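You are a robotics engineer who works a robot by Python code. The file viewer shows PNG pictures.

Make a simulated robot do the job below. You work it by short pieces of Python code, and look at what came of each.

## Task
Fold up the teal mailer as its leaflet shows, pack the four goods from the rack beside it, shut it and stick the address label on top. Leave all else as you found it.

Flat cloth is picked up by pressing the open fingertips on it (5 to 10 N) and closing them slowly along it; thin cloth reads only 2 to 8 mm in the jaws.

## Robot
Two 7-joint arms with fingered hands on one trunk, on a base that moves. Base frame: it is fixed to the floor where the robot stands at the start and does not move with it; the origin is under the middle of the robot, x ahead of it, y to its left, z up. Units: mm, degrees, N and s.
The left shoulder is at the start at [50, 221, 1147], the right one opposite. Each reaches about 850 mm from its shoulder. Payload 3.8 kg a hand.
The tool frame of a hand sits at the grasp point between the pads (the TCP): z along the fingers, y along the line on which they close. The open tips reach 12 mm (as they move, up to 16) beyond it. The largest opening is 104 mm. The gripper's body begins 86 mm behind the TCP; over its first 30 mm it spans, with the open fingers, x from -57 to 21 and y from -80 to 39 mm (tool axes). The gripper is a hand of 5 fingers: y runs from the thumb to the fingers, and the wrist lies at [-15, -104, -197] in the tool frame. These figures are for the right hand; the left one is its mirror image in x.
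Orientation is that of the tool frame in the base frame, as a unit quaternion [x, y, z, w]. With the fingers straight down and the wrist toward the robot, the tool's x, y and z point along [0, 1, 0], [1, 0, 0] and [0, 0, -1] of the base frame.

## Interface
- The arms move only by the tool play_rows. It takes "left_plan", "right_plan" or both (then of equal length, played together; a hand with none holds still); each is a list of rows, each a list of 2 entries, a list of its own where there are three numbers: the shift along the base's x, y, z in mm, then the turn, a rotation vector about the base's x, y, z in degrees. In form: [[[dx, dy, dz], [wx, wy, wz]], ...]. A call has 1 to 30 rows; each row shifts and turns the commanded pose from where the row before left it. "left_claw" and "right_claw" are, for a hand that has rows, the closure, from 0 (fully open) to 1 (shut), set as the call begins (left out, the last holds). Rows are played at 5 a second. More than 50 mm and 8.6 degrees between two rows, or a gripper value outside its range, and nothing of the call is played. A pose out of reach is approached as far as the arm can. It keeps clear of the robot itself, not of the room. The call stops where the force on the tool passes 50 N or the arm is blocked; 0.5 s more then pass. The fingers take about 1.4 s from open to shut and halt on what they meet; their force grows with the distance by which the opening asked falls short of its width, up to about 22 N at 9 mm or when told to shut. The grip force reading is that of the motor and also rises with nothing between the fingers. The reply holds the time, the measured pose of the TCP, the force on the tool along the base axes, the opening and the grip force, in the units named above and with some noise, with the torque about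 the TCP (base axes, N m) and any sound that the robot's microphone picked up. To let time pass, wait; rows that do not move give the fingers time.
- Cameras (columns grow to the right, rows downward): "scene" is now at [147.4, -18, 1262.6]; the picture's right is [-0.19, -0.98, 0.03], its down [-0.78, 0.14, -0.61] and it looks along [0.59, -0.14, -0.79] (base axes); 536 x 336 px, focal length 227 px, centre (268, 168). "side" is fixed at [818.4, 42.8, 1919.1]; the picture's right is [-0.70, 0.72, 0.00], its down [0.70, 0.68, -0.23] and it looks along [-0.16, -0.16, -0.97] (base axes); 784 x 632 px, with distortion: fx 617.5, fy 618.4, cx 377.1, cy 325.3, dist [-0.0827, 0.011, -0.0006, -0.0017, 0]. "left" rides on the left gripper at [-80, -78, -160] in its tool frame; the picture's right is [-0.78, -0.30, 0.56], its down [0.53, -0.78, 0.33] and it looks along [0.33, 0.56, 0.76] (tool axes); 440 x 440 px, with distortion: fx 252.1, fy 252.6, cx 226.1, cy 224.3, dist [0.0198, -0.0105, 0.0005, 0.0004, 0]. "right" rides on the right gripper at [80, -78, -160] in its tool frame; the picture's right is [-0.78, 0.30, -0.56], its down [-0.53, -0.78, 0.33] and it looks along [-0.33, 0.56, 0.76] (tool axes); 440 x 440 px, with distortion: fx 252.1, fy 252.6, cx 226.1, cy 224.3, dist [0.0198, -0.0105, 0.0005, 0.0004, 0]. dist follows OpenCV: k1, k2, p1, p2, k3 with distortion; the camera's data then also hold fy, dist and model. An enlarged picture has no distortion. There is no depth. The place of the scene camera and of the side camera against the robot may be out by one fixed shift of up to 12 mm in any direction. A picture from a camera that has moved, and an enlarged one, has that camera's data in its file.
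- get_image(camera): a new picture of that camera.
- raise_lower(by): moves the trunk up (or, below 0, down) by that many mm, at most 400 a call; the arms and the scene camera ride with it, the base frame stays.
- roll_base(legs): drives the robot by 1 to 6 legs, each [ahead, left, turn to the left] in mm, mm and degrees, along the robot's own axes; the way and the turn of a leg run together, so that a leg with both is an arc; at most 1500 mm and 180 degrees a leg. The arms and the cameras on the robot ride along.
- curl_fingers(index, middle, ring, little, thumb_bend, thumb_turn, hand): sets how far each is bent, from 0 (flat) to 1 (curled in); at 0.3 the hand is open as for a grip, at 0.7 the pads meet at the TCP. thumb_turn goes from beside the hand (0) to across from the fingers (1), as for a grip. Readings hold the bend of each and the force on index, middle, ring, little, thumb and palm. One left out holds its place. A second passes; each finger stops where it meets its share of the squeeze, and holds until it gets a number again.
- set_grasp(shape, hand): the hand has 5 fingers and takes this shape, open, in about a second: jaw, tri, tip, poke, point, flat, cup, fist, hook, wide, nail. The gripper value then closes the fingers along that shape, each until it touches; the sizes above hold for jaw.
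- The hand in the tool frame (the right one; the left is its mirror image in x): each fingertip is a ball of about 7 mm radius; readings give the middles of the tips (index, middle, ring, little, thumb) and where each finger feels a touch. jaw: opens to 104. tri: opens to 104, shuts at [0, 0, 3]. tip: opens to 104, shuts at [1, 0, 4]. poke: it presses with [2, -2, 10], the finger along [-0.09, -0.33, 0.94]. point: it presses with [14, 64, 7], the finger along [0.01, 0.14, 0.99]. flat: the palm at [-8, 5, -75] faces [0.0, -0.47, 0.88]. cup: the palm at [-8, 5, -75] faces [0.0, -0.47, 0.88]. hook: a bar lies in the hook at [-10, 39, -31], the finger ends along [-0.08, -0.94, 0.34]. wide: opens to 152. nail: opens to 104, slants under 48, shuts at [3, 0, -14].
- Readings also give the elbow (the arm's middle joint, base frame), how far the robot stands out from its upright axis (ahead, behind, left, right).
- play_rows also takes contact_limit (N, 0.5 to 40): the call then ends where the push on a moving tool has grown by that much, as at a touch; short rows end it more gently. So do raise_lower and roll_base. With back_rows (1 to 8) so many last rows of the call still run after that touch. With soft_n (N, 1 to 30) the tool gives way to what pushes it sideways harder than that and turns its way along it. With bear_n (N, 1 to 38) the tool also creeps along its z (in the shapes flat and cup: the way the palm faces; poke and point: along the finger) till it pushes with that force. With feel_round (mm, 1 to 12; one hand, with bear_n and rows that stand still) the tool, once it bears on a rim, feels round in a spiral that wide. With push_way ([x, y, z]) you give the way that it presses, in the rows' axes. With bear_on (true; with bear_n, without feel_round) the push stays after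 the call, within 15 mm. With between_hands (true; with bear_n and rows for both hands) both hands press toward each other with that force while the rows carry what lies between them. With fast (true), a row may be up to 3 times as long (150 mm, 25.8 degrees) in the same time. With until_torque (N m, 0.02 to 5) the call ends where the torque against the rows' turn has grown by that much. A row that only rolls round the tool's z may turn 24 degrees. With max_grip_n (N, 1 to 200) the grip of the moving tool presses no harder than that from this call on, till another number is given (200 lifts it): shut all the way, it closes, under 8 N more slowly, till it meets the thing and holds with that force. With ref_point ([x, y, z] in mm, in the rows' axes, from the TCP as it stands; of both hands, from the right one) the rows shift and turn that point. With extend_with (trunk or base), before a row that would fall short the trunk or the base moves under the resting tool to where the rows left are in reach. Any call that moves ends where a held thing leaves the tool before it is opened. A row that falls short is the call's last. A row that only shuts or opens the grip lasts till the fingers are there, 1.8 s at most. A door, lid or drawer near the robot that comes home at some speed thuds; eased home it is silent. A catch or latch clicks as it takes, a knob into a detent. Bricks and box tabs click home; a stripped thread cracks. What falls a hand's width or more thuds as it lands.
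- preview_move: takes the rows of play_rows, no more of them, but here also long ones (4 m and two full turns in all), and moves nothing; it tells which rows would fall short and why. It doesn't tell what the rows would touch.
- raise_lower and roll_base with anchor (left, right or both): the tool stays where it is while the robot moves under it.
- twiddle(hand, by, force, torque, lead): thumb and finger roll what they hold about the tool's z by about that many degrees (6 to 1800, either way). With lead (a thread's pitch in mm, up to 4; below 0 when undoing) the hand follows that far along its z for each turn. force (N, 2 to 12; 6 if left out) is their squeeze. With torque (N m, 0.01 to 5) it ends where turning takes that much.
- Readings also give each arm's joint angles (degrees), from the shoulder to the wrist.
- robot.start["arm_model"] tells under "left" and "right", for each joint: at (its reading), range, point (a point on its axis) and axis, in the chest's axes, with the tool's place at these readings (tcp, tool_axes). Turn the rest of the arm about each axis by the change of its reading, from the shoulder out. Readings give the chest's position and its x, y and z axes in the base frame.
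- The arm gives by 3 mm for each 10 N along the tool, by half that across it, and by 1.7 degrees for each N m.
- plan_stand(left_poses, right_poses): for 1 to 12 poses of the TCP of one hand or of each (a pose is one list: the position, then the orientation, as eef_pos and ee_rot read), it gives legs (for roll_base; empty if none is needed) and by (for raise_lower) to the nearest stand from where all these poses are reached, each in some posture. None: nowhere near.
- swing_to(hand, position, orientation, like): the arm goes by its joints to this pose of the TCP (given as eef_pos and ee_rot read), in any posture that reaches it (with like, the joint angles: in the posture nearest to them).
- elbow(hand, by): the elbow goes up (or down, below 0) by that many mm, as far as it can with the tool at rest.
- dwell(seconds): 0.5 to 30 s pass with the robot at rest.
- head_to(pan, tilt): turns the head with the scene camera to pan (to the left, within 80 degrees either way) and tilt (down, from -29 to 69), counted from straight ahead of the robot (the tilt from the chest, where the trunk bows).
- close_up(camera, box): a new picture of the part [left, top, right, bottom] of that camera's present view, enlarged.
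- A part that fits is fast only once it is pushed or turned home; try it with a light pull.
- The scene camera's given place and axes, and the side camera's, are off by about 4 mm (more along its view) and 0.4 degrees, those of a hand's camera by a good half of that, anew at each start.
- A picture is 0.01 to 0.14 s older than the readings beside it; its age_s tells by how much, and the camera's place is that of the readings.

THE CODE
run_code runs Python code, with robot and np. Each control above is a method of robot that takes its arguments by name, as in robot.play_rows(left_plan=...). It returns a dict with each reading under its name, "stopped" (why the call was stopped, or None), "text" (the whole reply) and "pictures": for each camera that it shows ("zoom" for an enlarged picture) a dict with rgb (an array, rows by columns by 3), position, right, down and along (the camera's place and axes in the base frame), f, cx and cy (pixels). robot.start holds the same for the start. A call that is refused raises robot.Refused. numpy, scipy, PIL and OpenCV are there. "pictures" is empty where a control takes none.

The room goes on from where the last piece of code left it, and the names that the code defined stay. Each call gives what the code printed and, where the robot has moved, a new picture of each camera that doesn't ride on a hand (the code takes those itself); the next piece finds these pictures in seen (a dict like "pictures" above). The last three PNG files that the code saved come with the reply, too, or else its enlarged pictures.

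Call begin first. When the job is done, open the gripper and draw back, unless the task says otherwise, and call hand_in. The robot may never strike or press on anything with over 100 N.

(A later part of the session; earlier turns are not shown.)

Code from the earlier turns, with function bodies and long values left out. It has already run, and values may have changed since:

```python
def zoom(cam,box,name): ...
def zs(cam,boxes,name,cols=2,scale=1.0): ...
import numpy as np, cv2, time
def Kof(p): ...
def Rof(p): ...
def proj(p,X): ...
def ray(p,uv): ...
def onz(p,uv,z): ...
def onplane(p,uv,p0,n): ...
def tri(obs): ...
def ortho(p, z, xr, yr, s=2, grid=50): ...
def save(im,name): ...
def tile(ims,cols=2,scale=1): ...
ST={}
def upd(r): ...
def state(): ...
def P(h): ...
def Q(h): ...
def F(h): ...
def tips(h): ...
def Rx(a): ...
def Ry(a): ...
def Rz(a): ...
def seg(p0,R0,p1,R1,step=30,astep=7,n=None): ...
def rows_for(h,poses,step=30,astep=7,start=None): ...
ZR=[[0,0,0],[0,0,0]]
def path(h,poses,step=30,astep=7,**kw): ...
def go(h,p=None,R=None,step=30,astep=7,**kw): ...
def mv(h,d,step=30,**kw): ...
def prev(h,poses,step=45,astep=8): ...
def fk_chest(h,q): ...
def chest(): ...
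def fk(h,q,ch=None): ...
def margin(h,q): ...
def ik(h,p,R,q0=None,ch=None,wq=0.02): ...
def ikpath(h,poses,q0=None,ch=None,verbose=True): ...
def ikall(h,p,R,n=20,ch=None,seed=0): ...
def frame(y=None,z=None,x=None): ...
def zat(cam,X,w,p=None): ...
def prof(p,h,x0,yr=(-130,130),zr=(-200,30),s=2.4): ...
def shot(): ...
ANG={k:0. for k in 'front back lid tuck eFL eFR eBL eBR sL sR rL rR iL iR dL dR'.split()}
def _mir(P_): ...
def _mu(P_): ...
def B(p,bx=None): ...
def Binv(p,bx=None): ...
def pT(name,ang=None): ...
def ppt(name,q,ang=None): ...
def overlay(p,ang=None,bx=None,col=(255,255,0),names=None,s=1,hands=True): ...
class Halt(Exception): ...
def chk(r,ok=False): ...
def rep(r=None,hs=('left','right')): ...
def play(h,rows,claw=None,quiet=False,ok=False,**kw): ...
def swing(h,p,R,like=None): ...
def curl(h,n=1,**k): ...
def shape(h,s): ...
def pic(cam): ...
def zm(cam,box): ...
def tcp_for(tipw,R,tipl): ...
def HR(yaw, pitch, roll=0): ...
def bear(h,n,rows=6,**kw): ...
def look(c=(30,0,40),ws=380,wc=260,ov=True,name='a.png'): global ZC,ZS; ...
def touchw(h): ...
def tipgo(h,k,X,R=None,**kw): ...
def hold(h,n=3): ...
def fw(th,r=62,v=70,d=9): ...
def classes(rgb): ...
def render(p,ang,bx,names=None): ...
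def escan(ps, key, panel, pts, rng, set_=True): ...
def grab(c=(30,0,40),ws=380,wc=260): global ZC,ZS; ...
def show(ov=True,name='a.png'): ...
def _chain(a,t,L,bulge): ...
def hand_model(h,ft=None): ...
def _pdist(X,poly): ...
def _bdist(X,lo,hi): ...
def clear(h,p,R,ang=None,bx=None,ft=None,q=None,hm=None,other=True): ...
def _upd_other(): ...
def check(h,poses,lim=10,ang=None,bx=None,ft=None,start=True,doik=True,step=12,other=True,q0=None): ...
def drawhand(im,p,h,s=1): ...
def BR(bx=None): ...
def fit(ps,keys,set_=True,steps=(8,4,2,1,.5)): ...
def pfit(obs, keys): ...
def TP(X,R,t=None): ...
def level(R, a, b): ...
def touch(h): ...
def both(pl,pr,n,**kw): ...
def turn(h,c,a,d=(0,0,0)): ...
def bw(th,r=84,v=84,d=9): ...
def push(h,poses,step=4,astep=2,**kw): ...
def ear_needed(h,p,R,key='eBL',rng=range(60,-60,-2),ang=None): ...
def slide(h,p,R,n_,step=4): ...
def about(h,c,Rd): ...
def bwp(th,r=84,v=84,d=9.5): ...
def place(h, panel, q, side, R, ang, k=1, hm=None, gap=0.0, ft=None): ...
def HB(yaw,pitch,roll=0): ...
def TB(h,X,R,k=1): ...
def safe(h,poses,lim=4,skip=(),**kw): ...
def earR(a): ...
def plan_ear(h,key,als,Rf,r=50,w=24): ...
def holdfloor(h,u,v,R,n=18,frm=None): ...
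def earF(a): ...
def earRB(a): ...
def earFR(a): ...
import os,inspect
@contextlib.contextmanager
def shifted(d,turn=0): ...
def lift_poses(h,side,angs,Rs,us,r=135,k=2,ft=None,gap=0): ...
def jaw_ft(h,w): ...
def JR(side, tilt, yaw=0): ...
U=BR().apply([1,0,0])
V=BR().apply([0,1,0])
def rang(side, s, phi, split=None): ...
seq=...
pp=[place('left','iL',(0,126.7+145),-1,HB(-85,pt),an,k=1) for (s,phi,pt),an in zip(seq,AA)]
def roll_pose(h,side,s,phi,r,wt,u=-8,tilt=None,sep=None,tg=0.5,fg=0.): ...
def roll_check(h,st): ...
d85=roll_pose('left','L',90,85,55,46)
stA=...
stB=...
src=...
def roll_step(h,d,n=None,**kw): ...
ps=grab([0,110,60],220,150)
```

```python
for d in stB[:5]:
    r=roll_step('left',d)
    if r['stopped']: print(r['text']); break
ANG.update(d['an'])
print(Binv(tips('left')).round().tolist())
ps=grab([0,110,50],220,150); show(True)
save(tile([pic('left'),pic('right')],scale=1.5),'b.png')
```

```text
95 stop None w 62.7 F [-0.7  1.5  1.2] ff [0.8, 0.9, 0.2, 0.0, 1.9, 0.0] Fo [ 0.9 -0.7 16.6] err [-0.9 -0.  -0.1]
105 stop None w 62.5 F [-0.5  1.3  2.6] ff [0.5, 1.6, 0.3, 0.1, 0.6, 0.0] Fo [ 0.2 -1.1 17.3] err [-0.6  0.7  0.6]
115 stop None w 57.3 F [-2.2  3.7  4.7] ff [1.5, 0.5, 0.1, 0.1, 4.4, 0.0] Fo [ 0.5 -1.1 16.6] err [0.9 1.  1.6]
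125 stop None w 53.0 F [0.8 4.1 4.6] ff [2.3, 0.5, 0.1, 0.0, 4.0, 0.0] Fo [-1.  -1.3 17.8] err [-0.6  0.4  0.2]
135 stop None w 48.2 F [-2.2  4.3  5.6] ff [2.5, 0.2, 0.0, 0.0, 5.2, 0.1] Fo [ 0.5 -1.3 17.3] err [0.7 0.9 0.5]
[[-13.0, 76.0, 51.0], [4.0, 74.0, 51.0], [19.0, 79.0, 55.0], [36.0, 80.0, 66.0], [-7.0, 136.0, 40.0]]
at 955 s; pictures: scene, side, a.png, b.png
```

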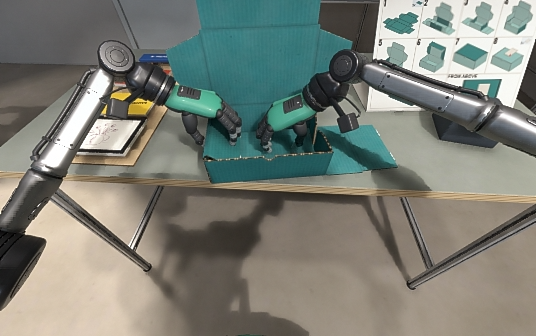

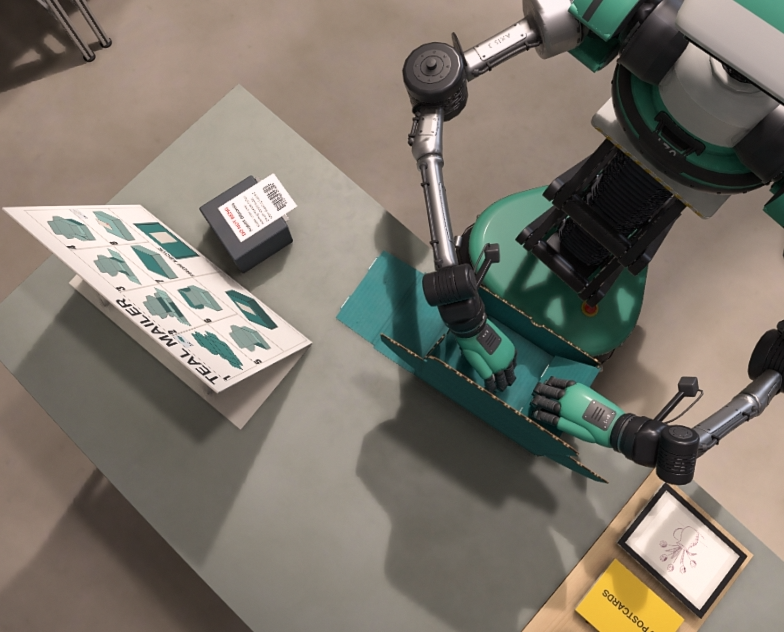

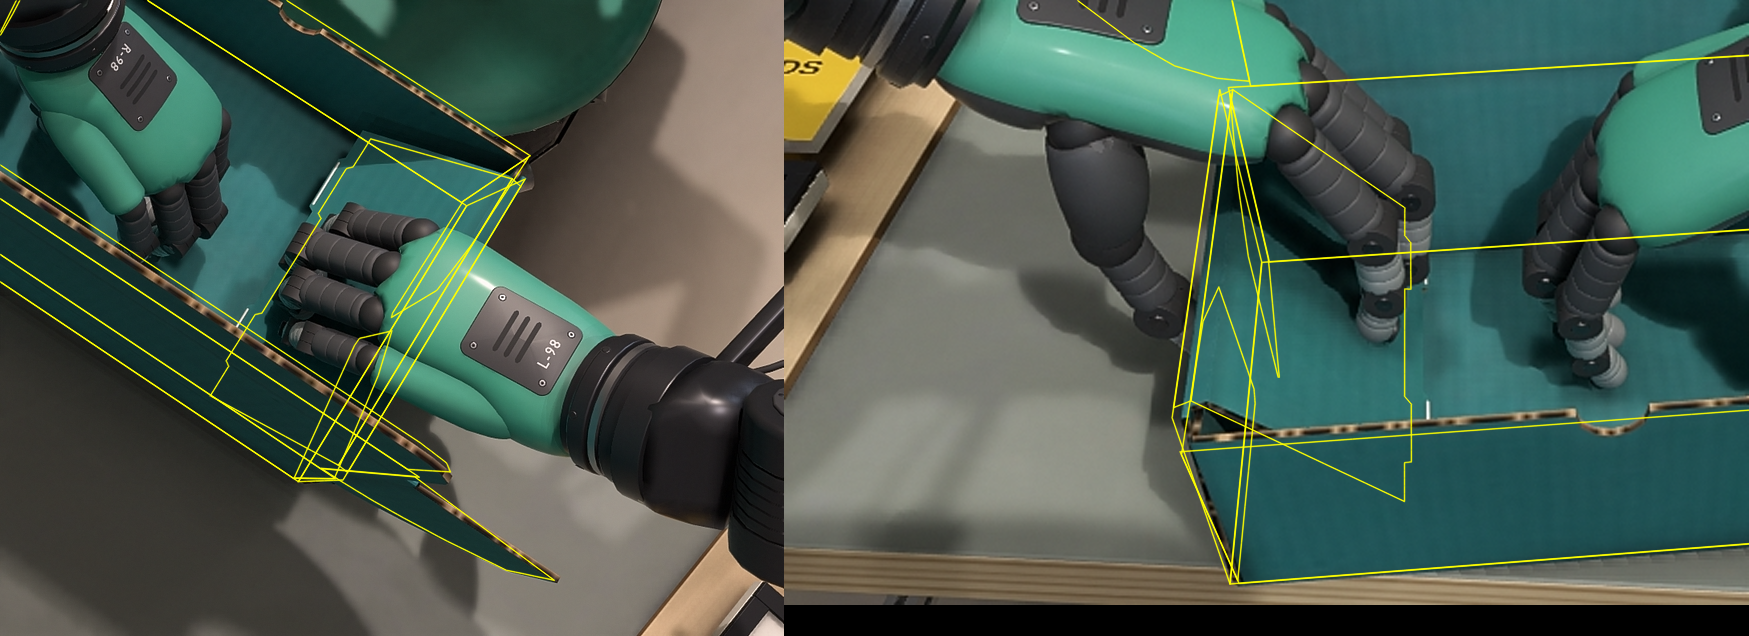

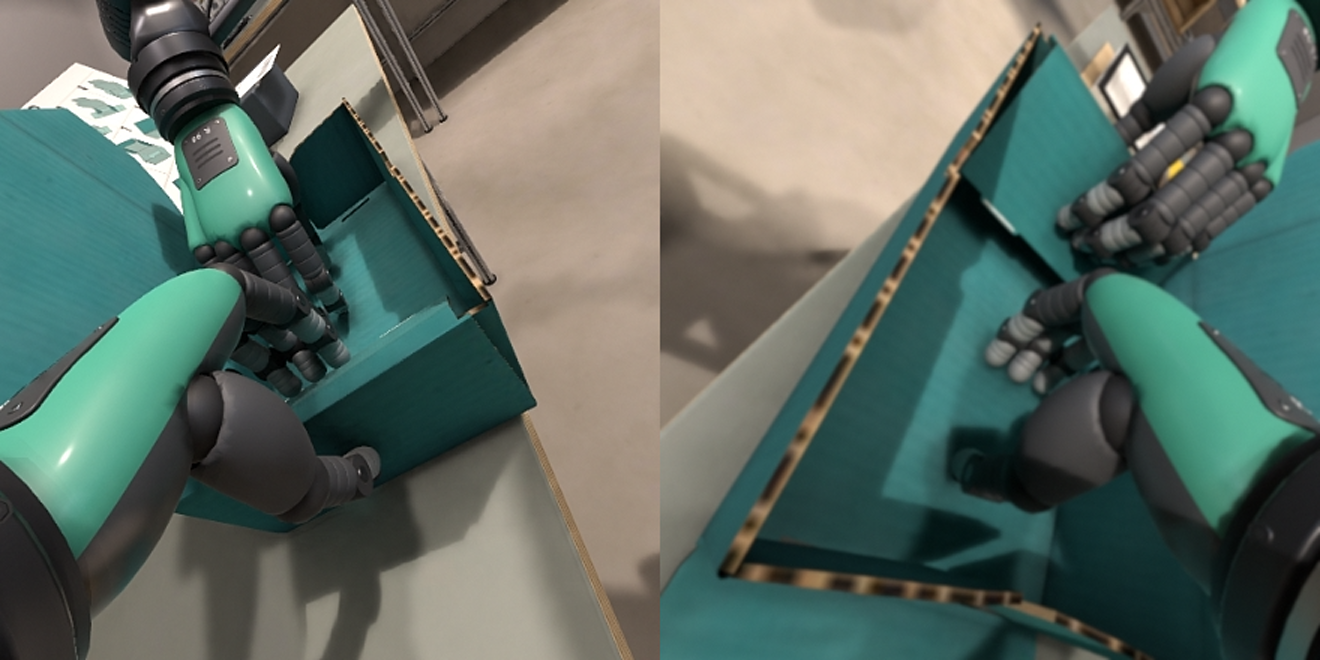

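```python
for d in stB[5:]:
    r=roll_step('left',d)
    if r['stopped']: print(r['text']); break
ANG.update(d['an'])
print(Binv(tips('left')).round().tolist())
ps=grab([0,110,50],220,150); show(True)
save(tile([pic('left'),pic('right')],scale=1.5),'b.png')
```

```text
145 stop None w 39.5 F [-1.2  5.8  6.7] ff [2.0, 0.1, 0.0, 0.0, 6.9, 0.0] Fo [-0.8 -1.3 17. ] err [ 0.3 -0.  -0.8]
153 stop None w 33.4 F [0.5 6.4 5. ] ff [1.5, 0.0, 0.2, 0.0, 7.1, 0.0] Fo [ 0.5 -1.4 16.4] err [-1.  -0.5  0.2]
161 stop None w 26.5 F [-1.   7.   4.2] ff [1.3, 0.1, 0.2, 0.0, 8.8, 0.1] Fo [-0.7 -2.7 17.8] err [ 0.8  0.9 -2.9]
169 stop None w 20.4 F [-1.3  6.7  0.7] ff [3.8, 0.6, 0.7, 0.0, 12.2, 0.1] Fo [-1.  -3.2 17.8] err [-0.1  0.2 -0. ]
175 stop None w 17.0 F [-2.8  6.1  1.4] ff [4.7, 1.1, 1.6, 0.1, 13.4, 0.0] Fo [ 1.4 -3.4 17. ] err [-0.6 -0.5  0.4]
[[-14.0, 109.0, 34.0], [3.0, 107.0, 35.0], [19.0, 108.0, 36.0], [34.0, 106.0, 49.0], [-10.0, 134.0, 34.0]]
at 960 s; pictures: scene, side, a.png, b.png
```

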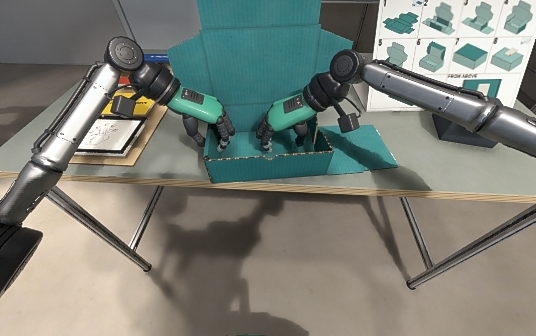

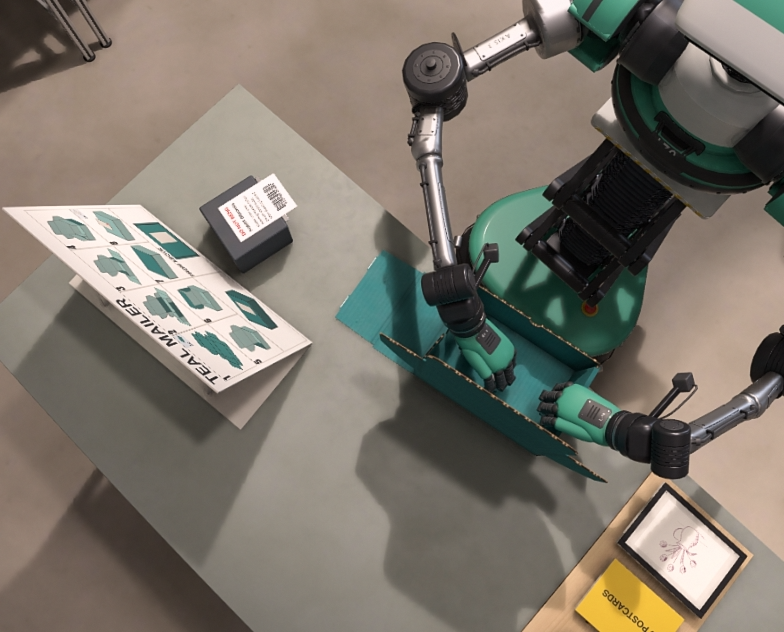

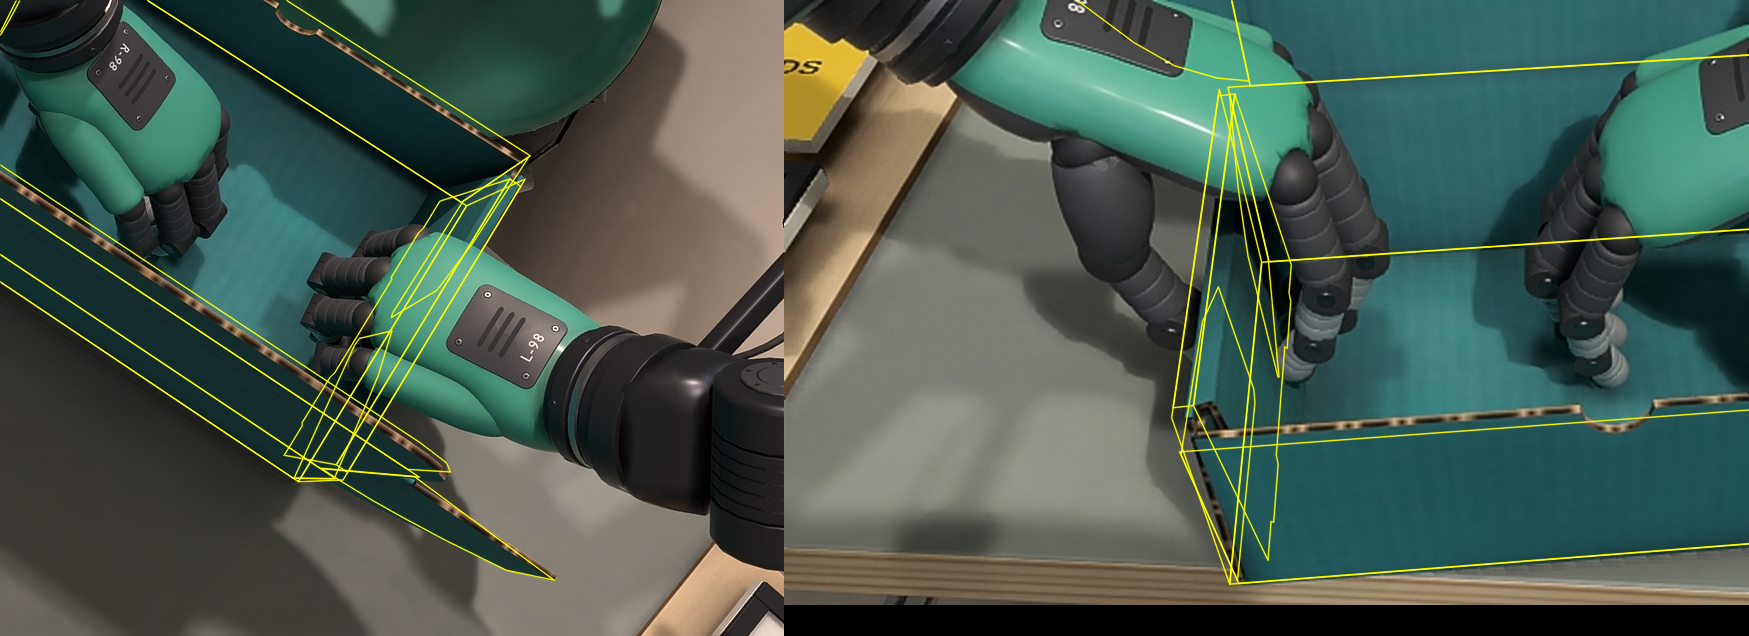

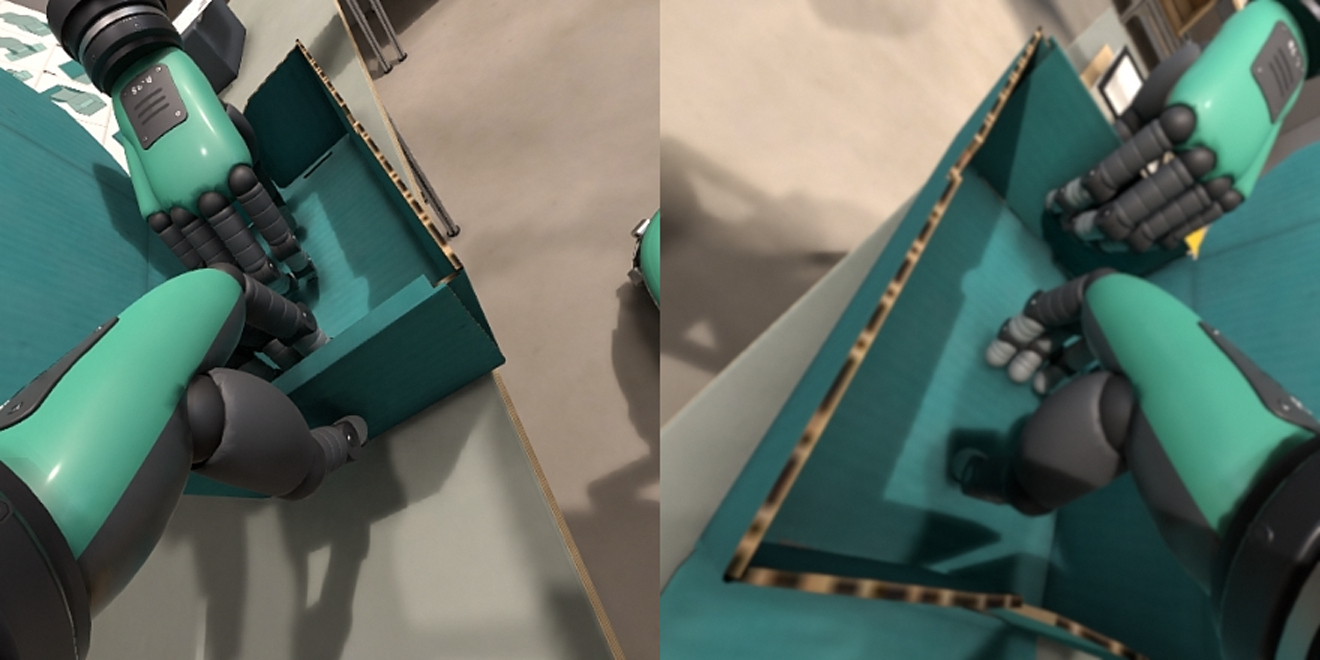

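```python
d=dict(stB[-1])
for w,dv in ((8,2.0),(4,3.0),(0,3.0)):
    d['w']=w; d['p']=stB[-1]['p']+V*dv; d['phi']=w
    r=roll_step('left',d)
    snd=[l for l in r['text'].split('\n') if 'click' in l or 'sound' in l.lower()]
    if r['stopped'] or snd: print(r['text']); break
print(Binv(tips('left')).round().tolist())
ps=grab([0,110,50],220,150); show(False)
save(tile([pic('left'),pic('right')],scale=1.5),'b.png')
```

```text
8 stop None w 13.8 F [-3.8  5.8  2. ] ff [5.1, 1.3, 1.2, 0.1, 14.1, 0.0] Fo [ 0.1 -2.9 17.5] err [ 0.1  0.3 -1.1]
4 stop None w 11.0 F [-3.4  5.2 -0.3] ff [6.3, 2.5, 1.8, 0.1, 16.3, 0.0] Fo [ 0.8 -3.5 18.5] err [ 0.1 -0.2 -0.8]
0 stop None w 8.5 F [-1.3  4.7 -0.7] ff [7.1, 4.0, 2.4, 1.2, 20.5, 0.0] Fo [-0.9 -4.3 18. ] err [ 0.2 -0.8  0.4]
[[-14.0, 114.0, 34.0], [4.0, 114.0, 35.0], [19.0, 114.0, 37.0], [36.0, 115.0, 48.0], [-7.0, 133.0, 34.0]]
at 964 s; pictures: scene, side, a.png, b.png
```

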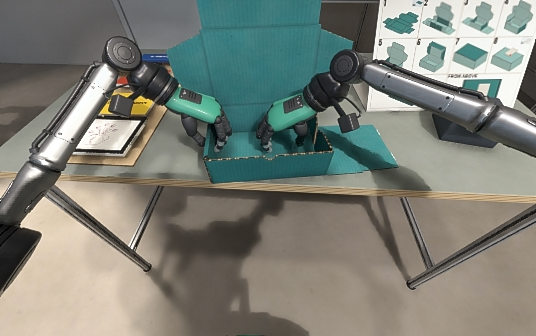

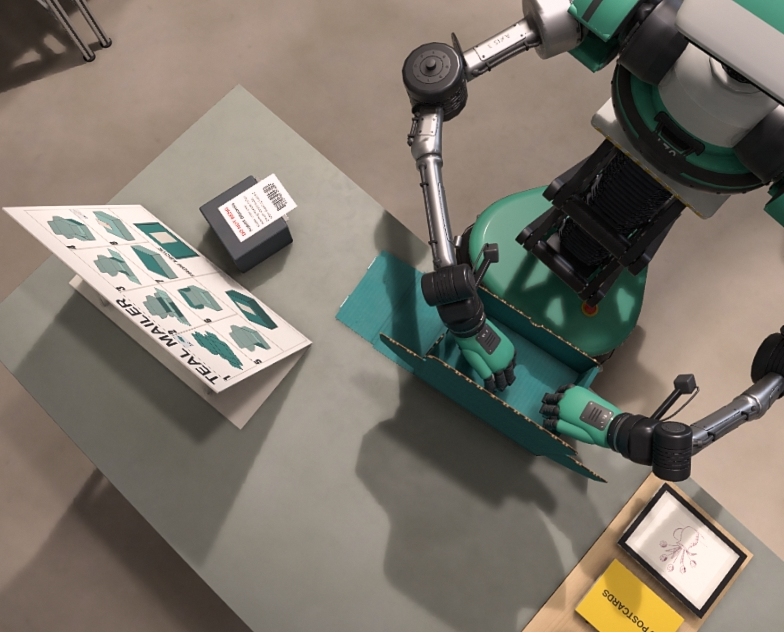

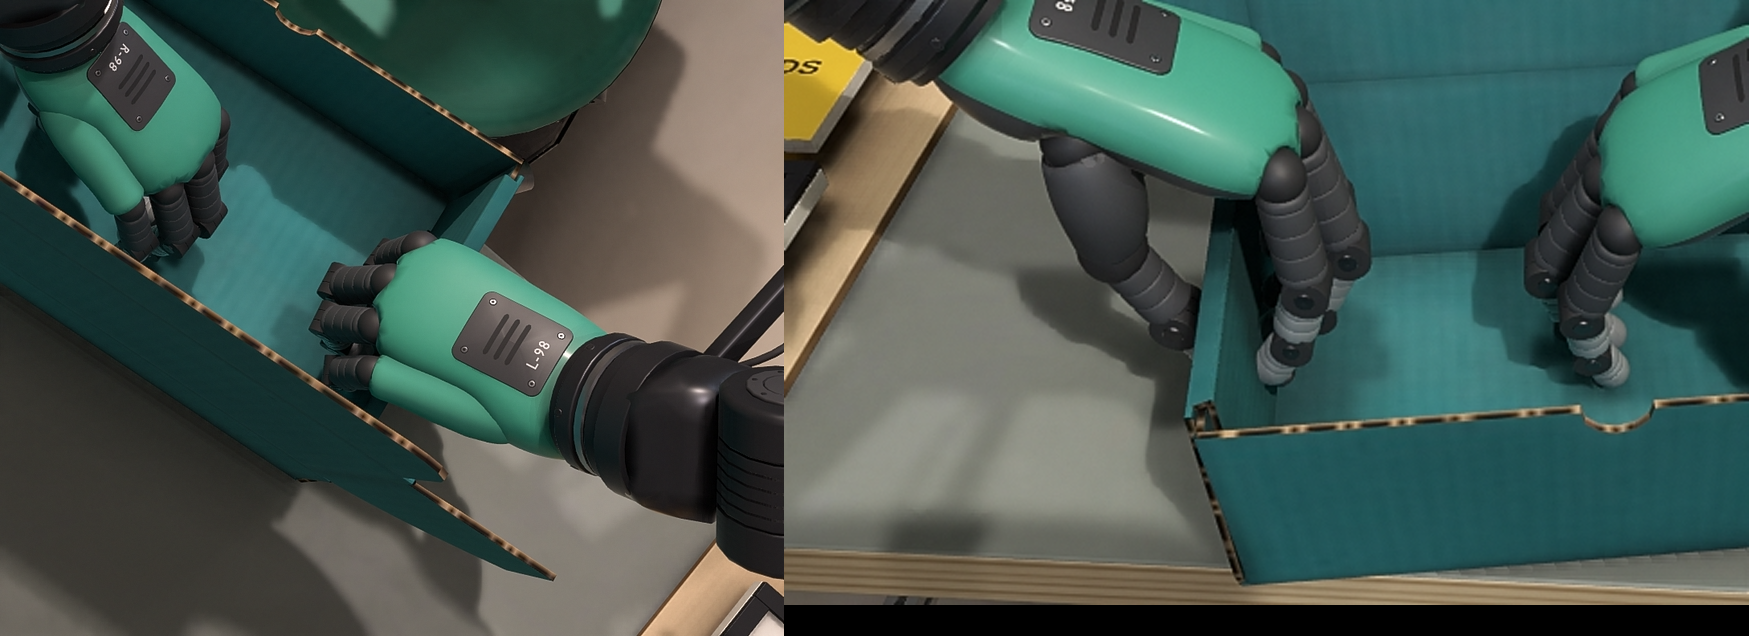

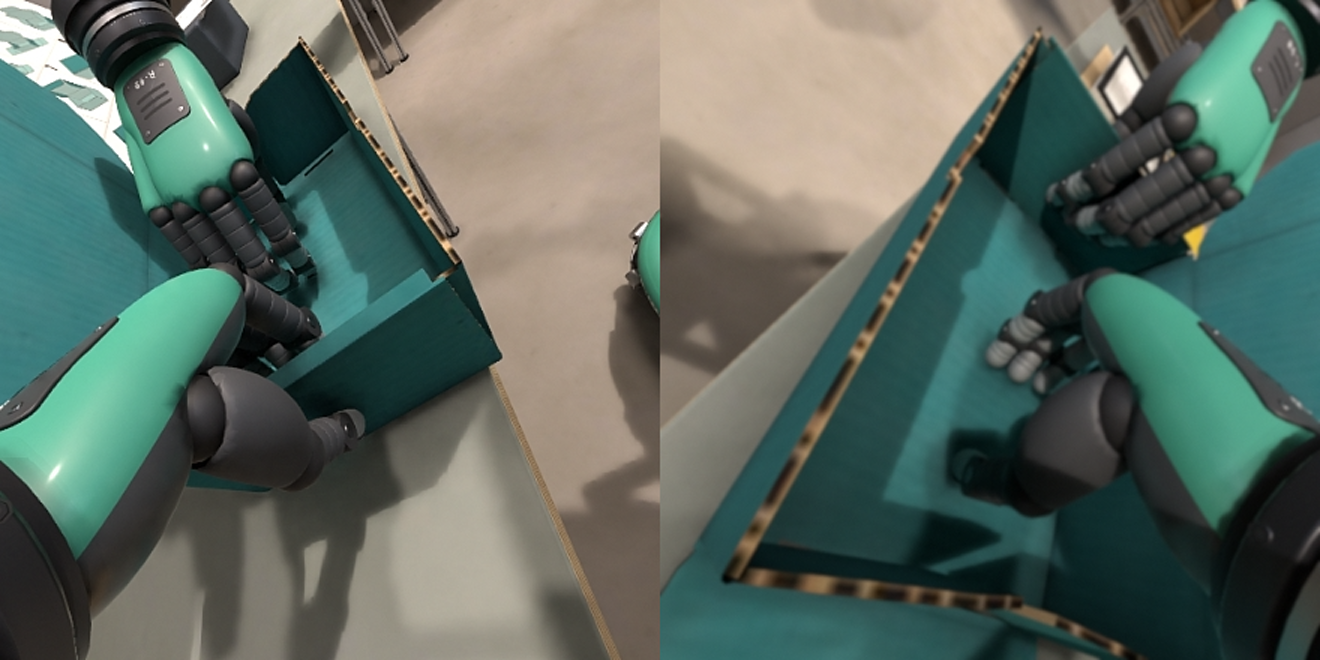

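```python
print([k for k in ST])
print({k:v for k,v in ST.items() if 'sound' in k or 'mic' in k or 'hear' in k})
r=play('left',[ZR]*5,claw=1.0,ok=True); print(r['text'])
z=zat('right',B([-30,121,5]),110); z2=zat('side',B([-40,121,10]),70); z3=zat('scene',B([0,121,10]),60)
save(tile([z,z2,z3],cols=3),'a.png')
```

```text
['stopped', 'time_s', 'left_eef_pos', 'left_ee_rot', 'left_wrist_force', 'left_mean force', 'left_moment', 'left_grip_width', 'left_gripper_force', 'left_shape', 'left_bend', 'left_finger forces', 'left_fingertips', 'left_joint angles', 'left_elbow', 'right_eef_pos', 'right_ee_rot', 'right_wrist_force', 'right_mean force', 'right_moment', 'right_grip_width', 'right_gripper_force', 'right_shape', 'right_bend', 'right_finger forces', 'right_fingertips', 'right_joint angles', 'right_elbow', 'trunk travel left (down, up)', 'robot x, y, heading', 'stands out', 'chest position', 'chest axes', 'head pan, tilt', "left joints allow a turn about the tool's z of", "right joints allow a turn about the tool's z of", 'right hand out of reach, approached as far as the arm can', 'right_touch', 'stopped in row 13 (right hand)', 'right_still pressing with', 'left_touch', 'stopped in row 15 (right hand)', 'stopped in row 20 (right hand)', 'stopped in row 10 (left hand)', 'stopped in row 5 (left hand)', 'stopped in row 7 (right hand)', 'stopped in row 4 (left hand)', 'stopped in row 8 (right hand)', 'left hand out of reach, approached as far as the arm can', 'stopped in row 6 (left hand)', 'left_still pressing with', 'stopped in row 6 (right hand)']
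{}
l p [527.7 207.  888.1] F [-0.2  5.1  1.5] w 8.4 ff [7.2, 3.9, 2.4, 1.2, 20.2, 0.1] q [48, 38, -24, 95, 81, -91, -48]
time_s: 964.8
left_eef_pos: [527.7, 207.0, 888.1]
left_ee_rot: [0.996, 0.087, -0.003, 0.017]
left_wrist_force: [-0.2, 5.1, 1.5]
left_mean force: [-0.39, 5.95, -0.07]
left_moment: [0.09, 0.06, -0.08]
left_grip_width: 8.4
left_gripper_force: 22.1
left_shape: jaw
left_bend: [0.7, 0.69, 0.69, 0.69, 0.68, 1.0]
left_finger forces: [7.2, 3.9, 2.4, 1.2, 20.2, 0.1]
left_fingertips: [[-6.2, 10.2, 2.7], [11.6, 10.3, 1.4], [26.6, 10.4, -1.1], [41.7, 10.5, -13.0], [0.5, -9.3, 1.9]]
left_touch: [[-6.4, 6.0, 2.8], [11.2, 4.6, 2.0], [26.9, 5.1, -2.1], [42.1, 4.2, -12.0], [0.3, -4.3, 1.3]]
left_joint angles: [47.6, 37.5, -23.5, 95.1, 80.9, -91.4, -47.8]
left_elbow: [240.3, 421.7, 956.2]
right_eef_pos: [564.9, 51.3, 866.0]
right_ee_rot: [-0.067, 0.994, 0.014, 0.081]
right_wrist_force: [-0.7, -3.3, 18.1]
right_mean force: [-0.11, -3.91, 17.94]
right_still pressing with: 18
right_moment: [-0.45, -0.01, -0.03]
right_grip_width: 46.8
right_gripper_force: 0.1
right_shape: jaw
right_bend: [0.52, 0.52, 0.52, 0.52, 0.52, 1.0]
right_finger forces: [3.3, 0.0, 0.0, 0.0, 14.9, 0.0]
right_fingertips: [[6.7, 30.6, 4.0], [-11.4, 30.7, 4.5], [-27.1, 30.7, 0.7], [-43.4, 33.3, -12.8], [-0.1, -31.5, 3.3]]
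right_touch: [[9.6, 31.9, 12.6], -, -, -, [3.8, -35.4, 11.8]]
right_joint angles: [84.7, 27.3, -80.1, 79.8, 101.1, -59.4, -56.2]
right_elbow: [335.7, -296.0, 1063.4]
left joints allow a turn about the tool's z of: [130.0, -120.0]
trunk travel left (down, up): [-208.0, 248.0]
robot x, y, heading: [12.8, 31.0, 0.0]
stands out: [603.0, 351.0, 467.0, 401.0]
chest position: [29.0, 34.6, 1134.5]
chest axes: [[0.987, -0.002, -0.1608], [0.002, 1.0, -0.0004], [0.1608, 0.0001, 0.987]]
head pan, tilt: [4.9, 39.9]
at 965 s; pictures: scene, side
```

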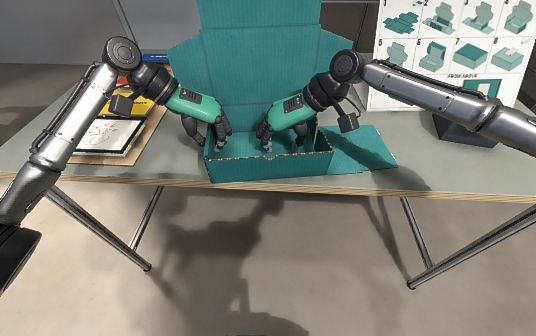

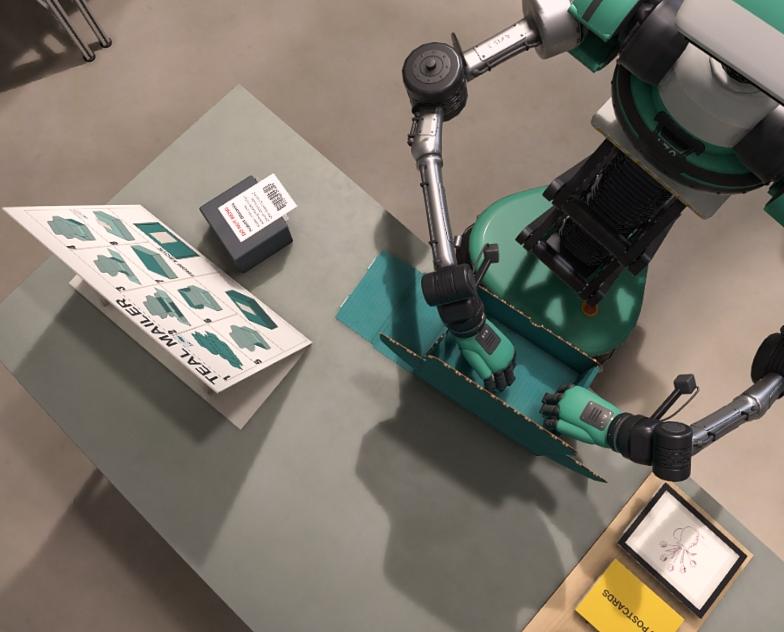

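View /tmp/nonexistent.png

```text
The path /tmp/nonexistent.png does not exist. Please provide a valid path.
```

```python
print(os.getcwd())
z=zat('right',B([-30,119,5]),110); z2=zat('side',B([-40,119,10]),70); z3=zat('scene',B([0,119,10]),60)
def gam(im,g=0.6): 
    im=im['rgb'] if isinstance(im,dict) else im
    return (255*(im/255.)**g).astype(np.uint8)
save(tile([gam(z),gam(z2),gam(z3)],cols=3),'c.png')
```

```text
/workdir/runs/start0
at 965 s; pictures: none, as the robot has not moved
```

View /workdir/runs/start0/c.png

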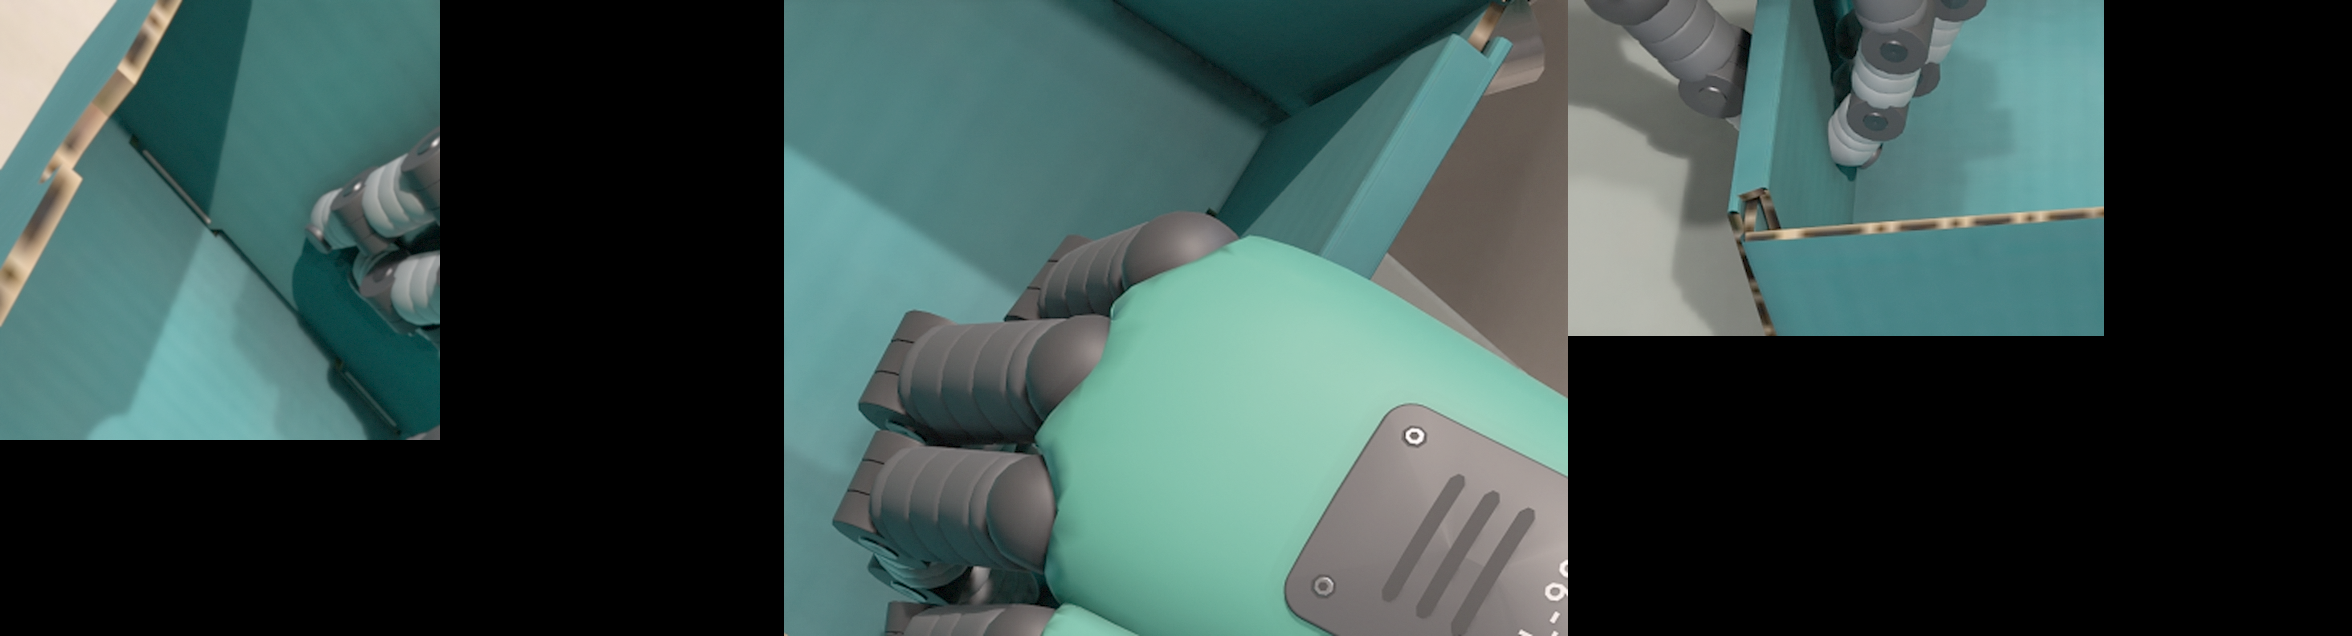

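```python
def snd(r):
    s=[l for l in r['text'].split('\n') if any(k in l.lower() for k in('click','sound','heard','micro','thud'))]
    if s: print('SOUND',s)
    return s
open('lib10.py','a').write(inspect.getsource(snd) if False else '')
for i in range(4):
    r=play('left',[[(V*0.75).tolist(),[0,0,0]]]*2+[ZR]*2,ok=True,quiet=True)
    print(i,ST['left_grip_width'],ST['left_mean force'],ST['left_finger forces'],r['stopped'])
    if snd(r) or r['stopped']: break
z=zat('right',B([-30,119,5]),110); z3=zat('scene',B([0,119,10]),60)
save(tile([gam(z),gam(z3)],cols=2,scale=1.5),'c.png')
```

```text
0 8.5 [0.01, 3.16, 0.18] [7.8, 4.7, 2.2, 1.3, 18.6, 0.1] None
1 9.0 [1.38, -1.44, 0.0] [8.7, 5.2, 2.7, 1.9, 17.0, 0.1] None
2 8.6 [-0.82, -1.42, 0.06] [8.7, 5.5, 3.1, 1.3, 17.0, 0.1] None
3 8.5 [-0.32, -2.89, -0.1] [8.4, 6.6, 3.2, 1.1, 16.3, 0.0] None
at 969 s; pictures: scene, side, c.png
```

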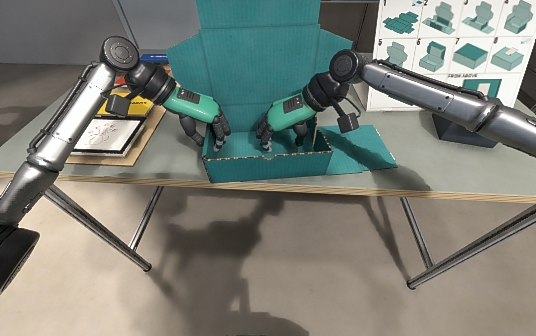

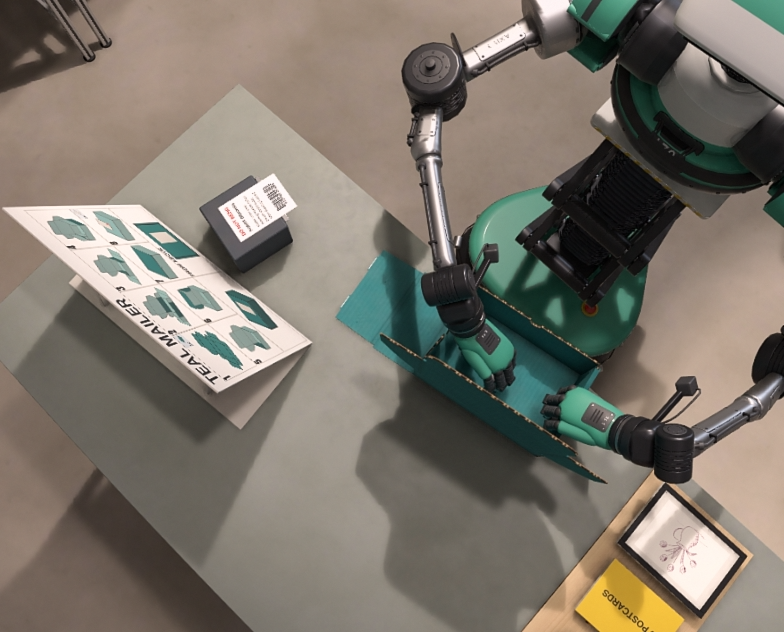

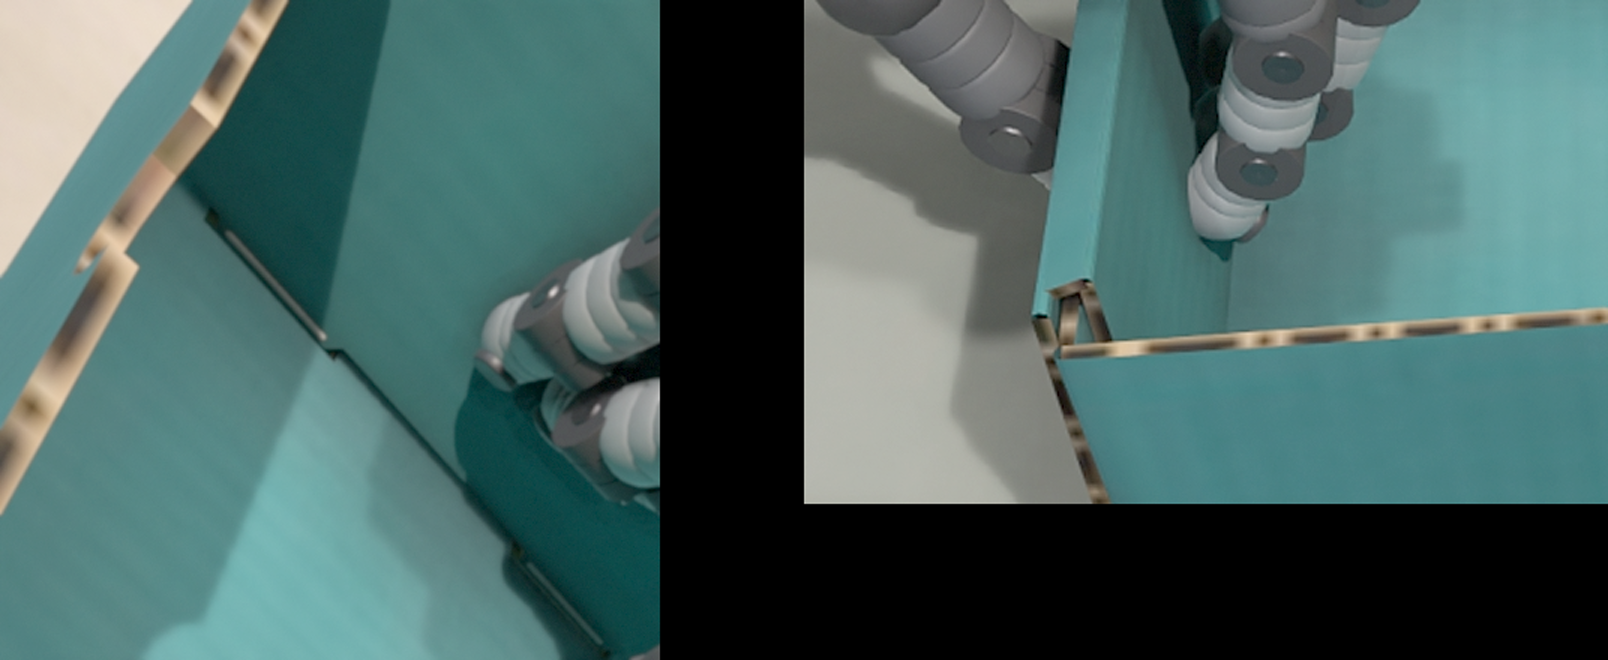

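```python
play('left',[[(-V*0.6).tolist(),[0,0,0]]]*2,ok=True,quiet=True)
for i in range(5):
    r=play('left',[[[0,0,-1.5],[0,0,0]]]*2+[ZR]*2,ok=True,quiet=True)
    print(i,Binv(P('left')).round(1),ST['left_grip_width'],ST['left_mean force'],ST['left_finger forces'],r['stopped'])
    if snd(r) or r['stopped']: break
z=zat('right',B([-30,119,5]),110); z3=zat('scene',B([0,119,10]),60)
save(tile([gam(z),gam(z3)],cols=2,scale=1.5),'c.png')
```

```text
0 [ -6.7 126.2  36.3] 8.9 [-0.2, 1.32, 1.73] [8.3, 6.1, 3.0, 1.0, 20.0, 0.0] None
1 [ -6.6 126.2  35.9] 9.0 [0.22, 2.18, 7.93] [8.5, 6.5, 3.0, 1.0, 21.0, 0.1] None
2 [ -6.7 127.3  35.5] 9.1 [0.28, 2.33, 13.25] [8.5, 7.0, 3.2, 1.1, 22.0, 0.0] None
3 [ -7.2 126.2  34.3] 9.9 [0.19, 3.08, 18.21] [11.2, 5.2, 2.1, 1.9, 23.8, 0.1] None
4 [ -7.2 126.4  33.9] 10.0 [0.47, 3.07, 22.27] [11.6, 5.6, 2.2, 2.0, 24.8, 0.0] None
at 974 s; pictures: scene, side, c.png
```

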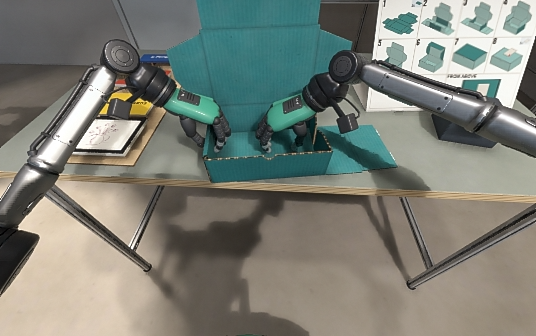

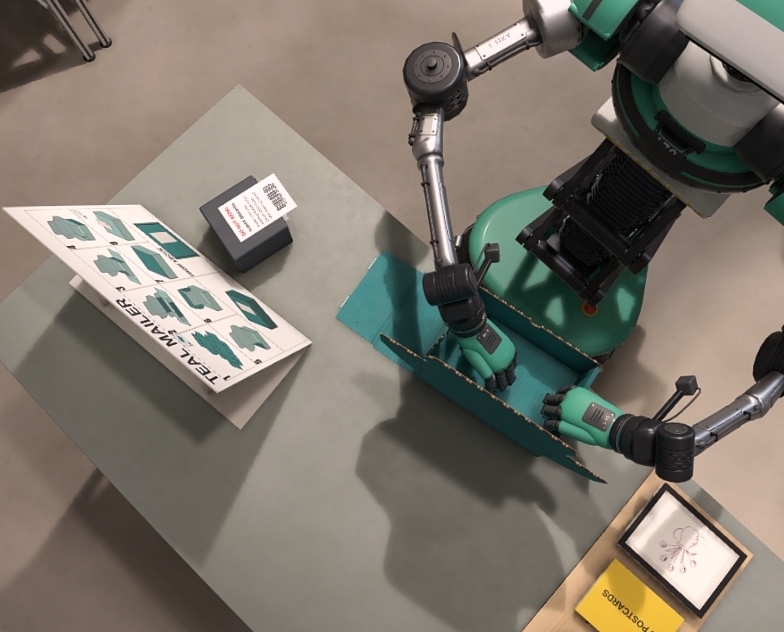

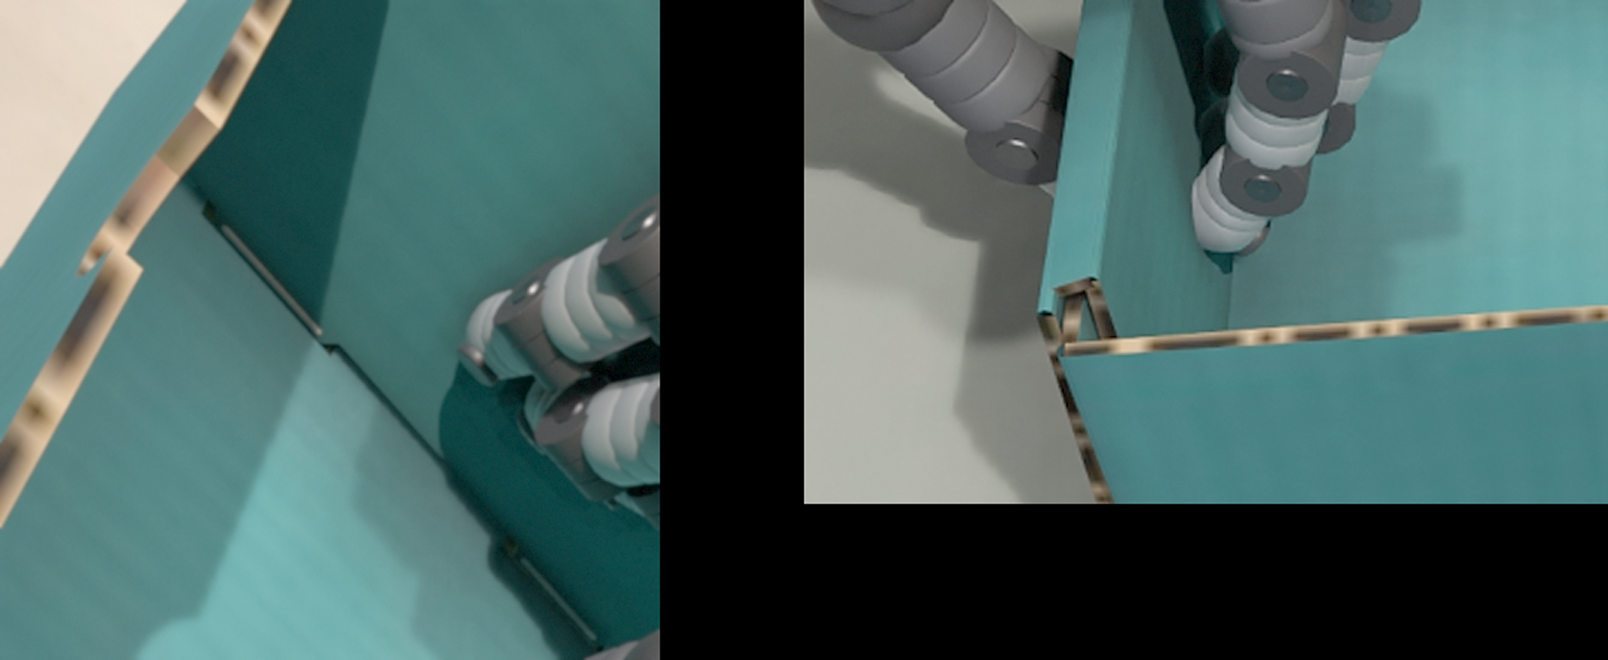

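```python
r=play('left',[[[0,0,2.0],[0,0,0]]]*5+[ZR]*2,ok=True,quiet=True); print(ST['left_mean force']); snd(r)
for w in (12,18,26):
    r=play('left',[ZR]*4,claw=1-w/104,ok=True,quiet=True)
    print(w,ST['left_grip_width'],ST['left_mean force'],ST['left_finger forces'],r['stopped']); snd(r)
z=zat('right',B([-30,119,5]),110); z3=zat('scene',B([0,119,10]),60)
save(tile([gam(z),gam(z3)],cols=2,scale=1.5),'c.png')
```

```text
[2.93, 0.56, 3.93]
12 14.4 [0.88, -0.19, 0.74] [1.0, 0.3, 0.1, 0.2, 1.2, 0.0] None
18 17.2 [0.2, -0.34, 0.39] [0.1, 0.0, 0.1, 0.1, 0.0, 0.1] None
26 26.3 [0.06, -0.03, 0.21] [0.1, 0.0, 0.1, 0.1, 0.0, 0.0] None
at 981 s; pictures: scene, side, c.png
```

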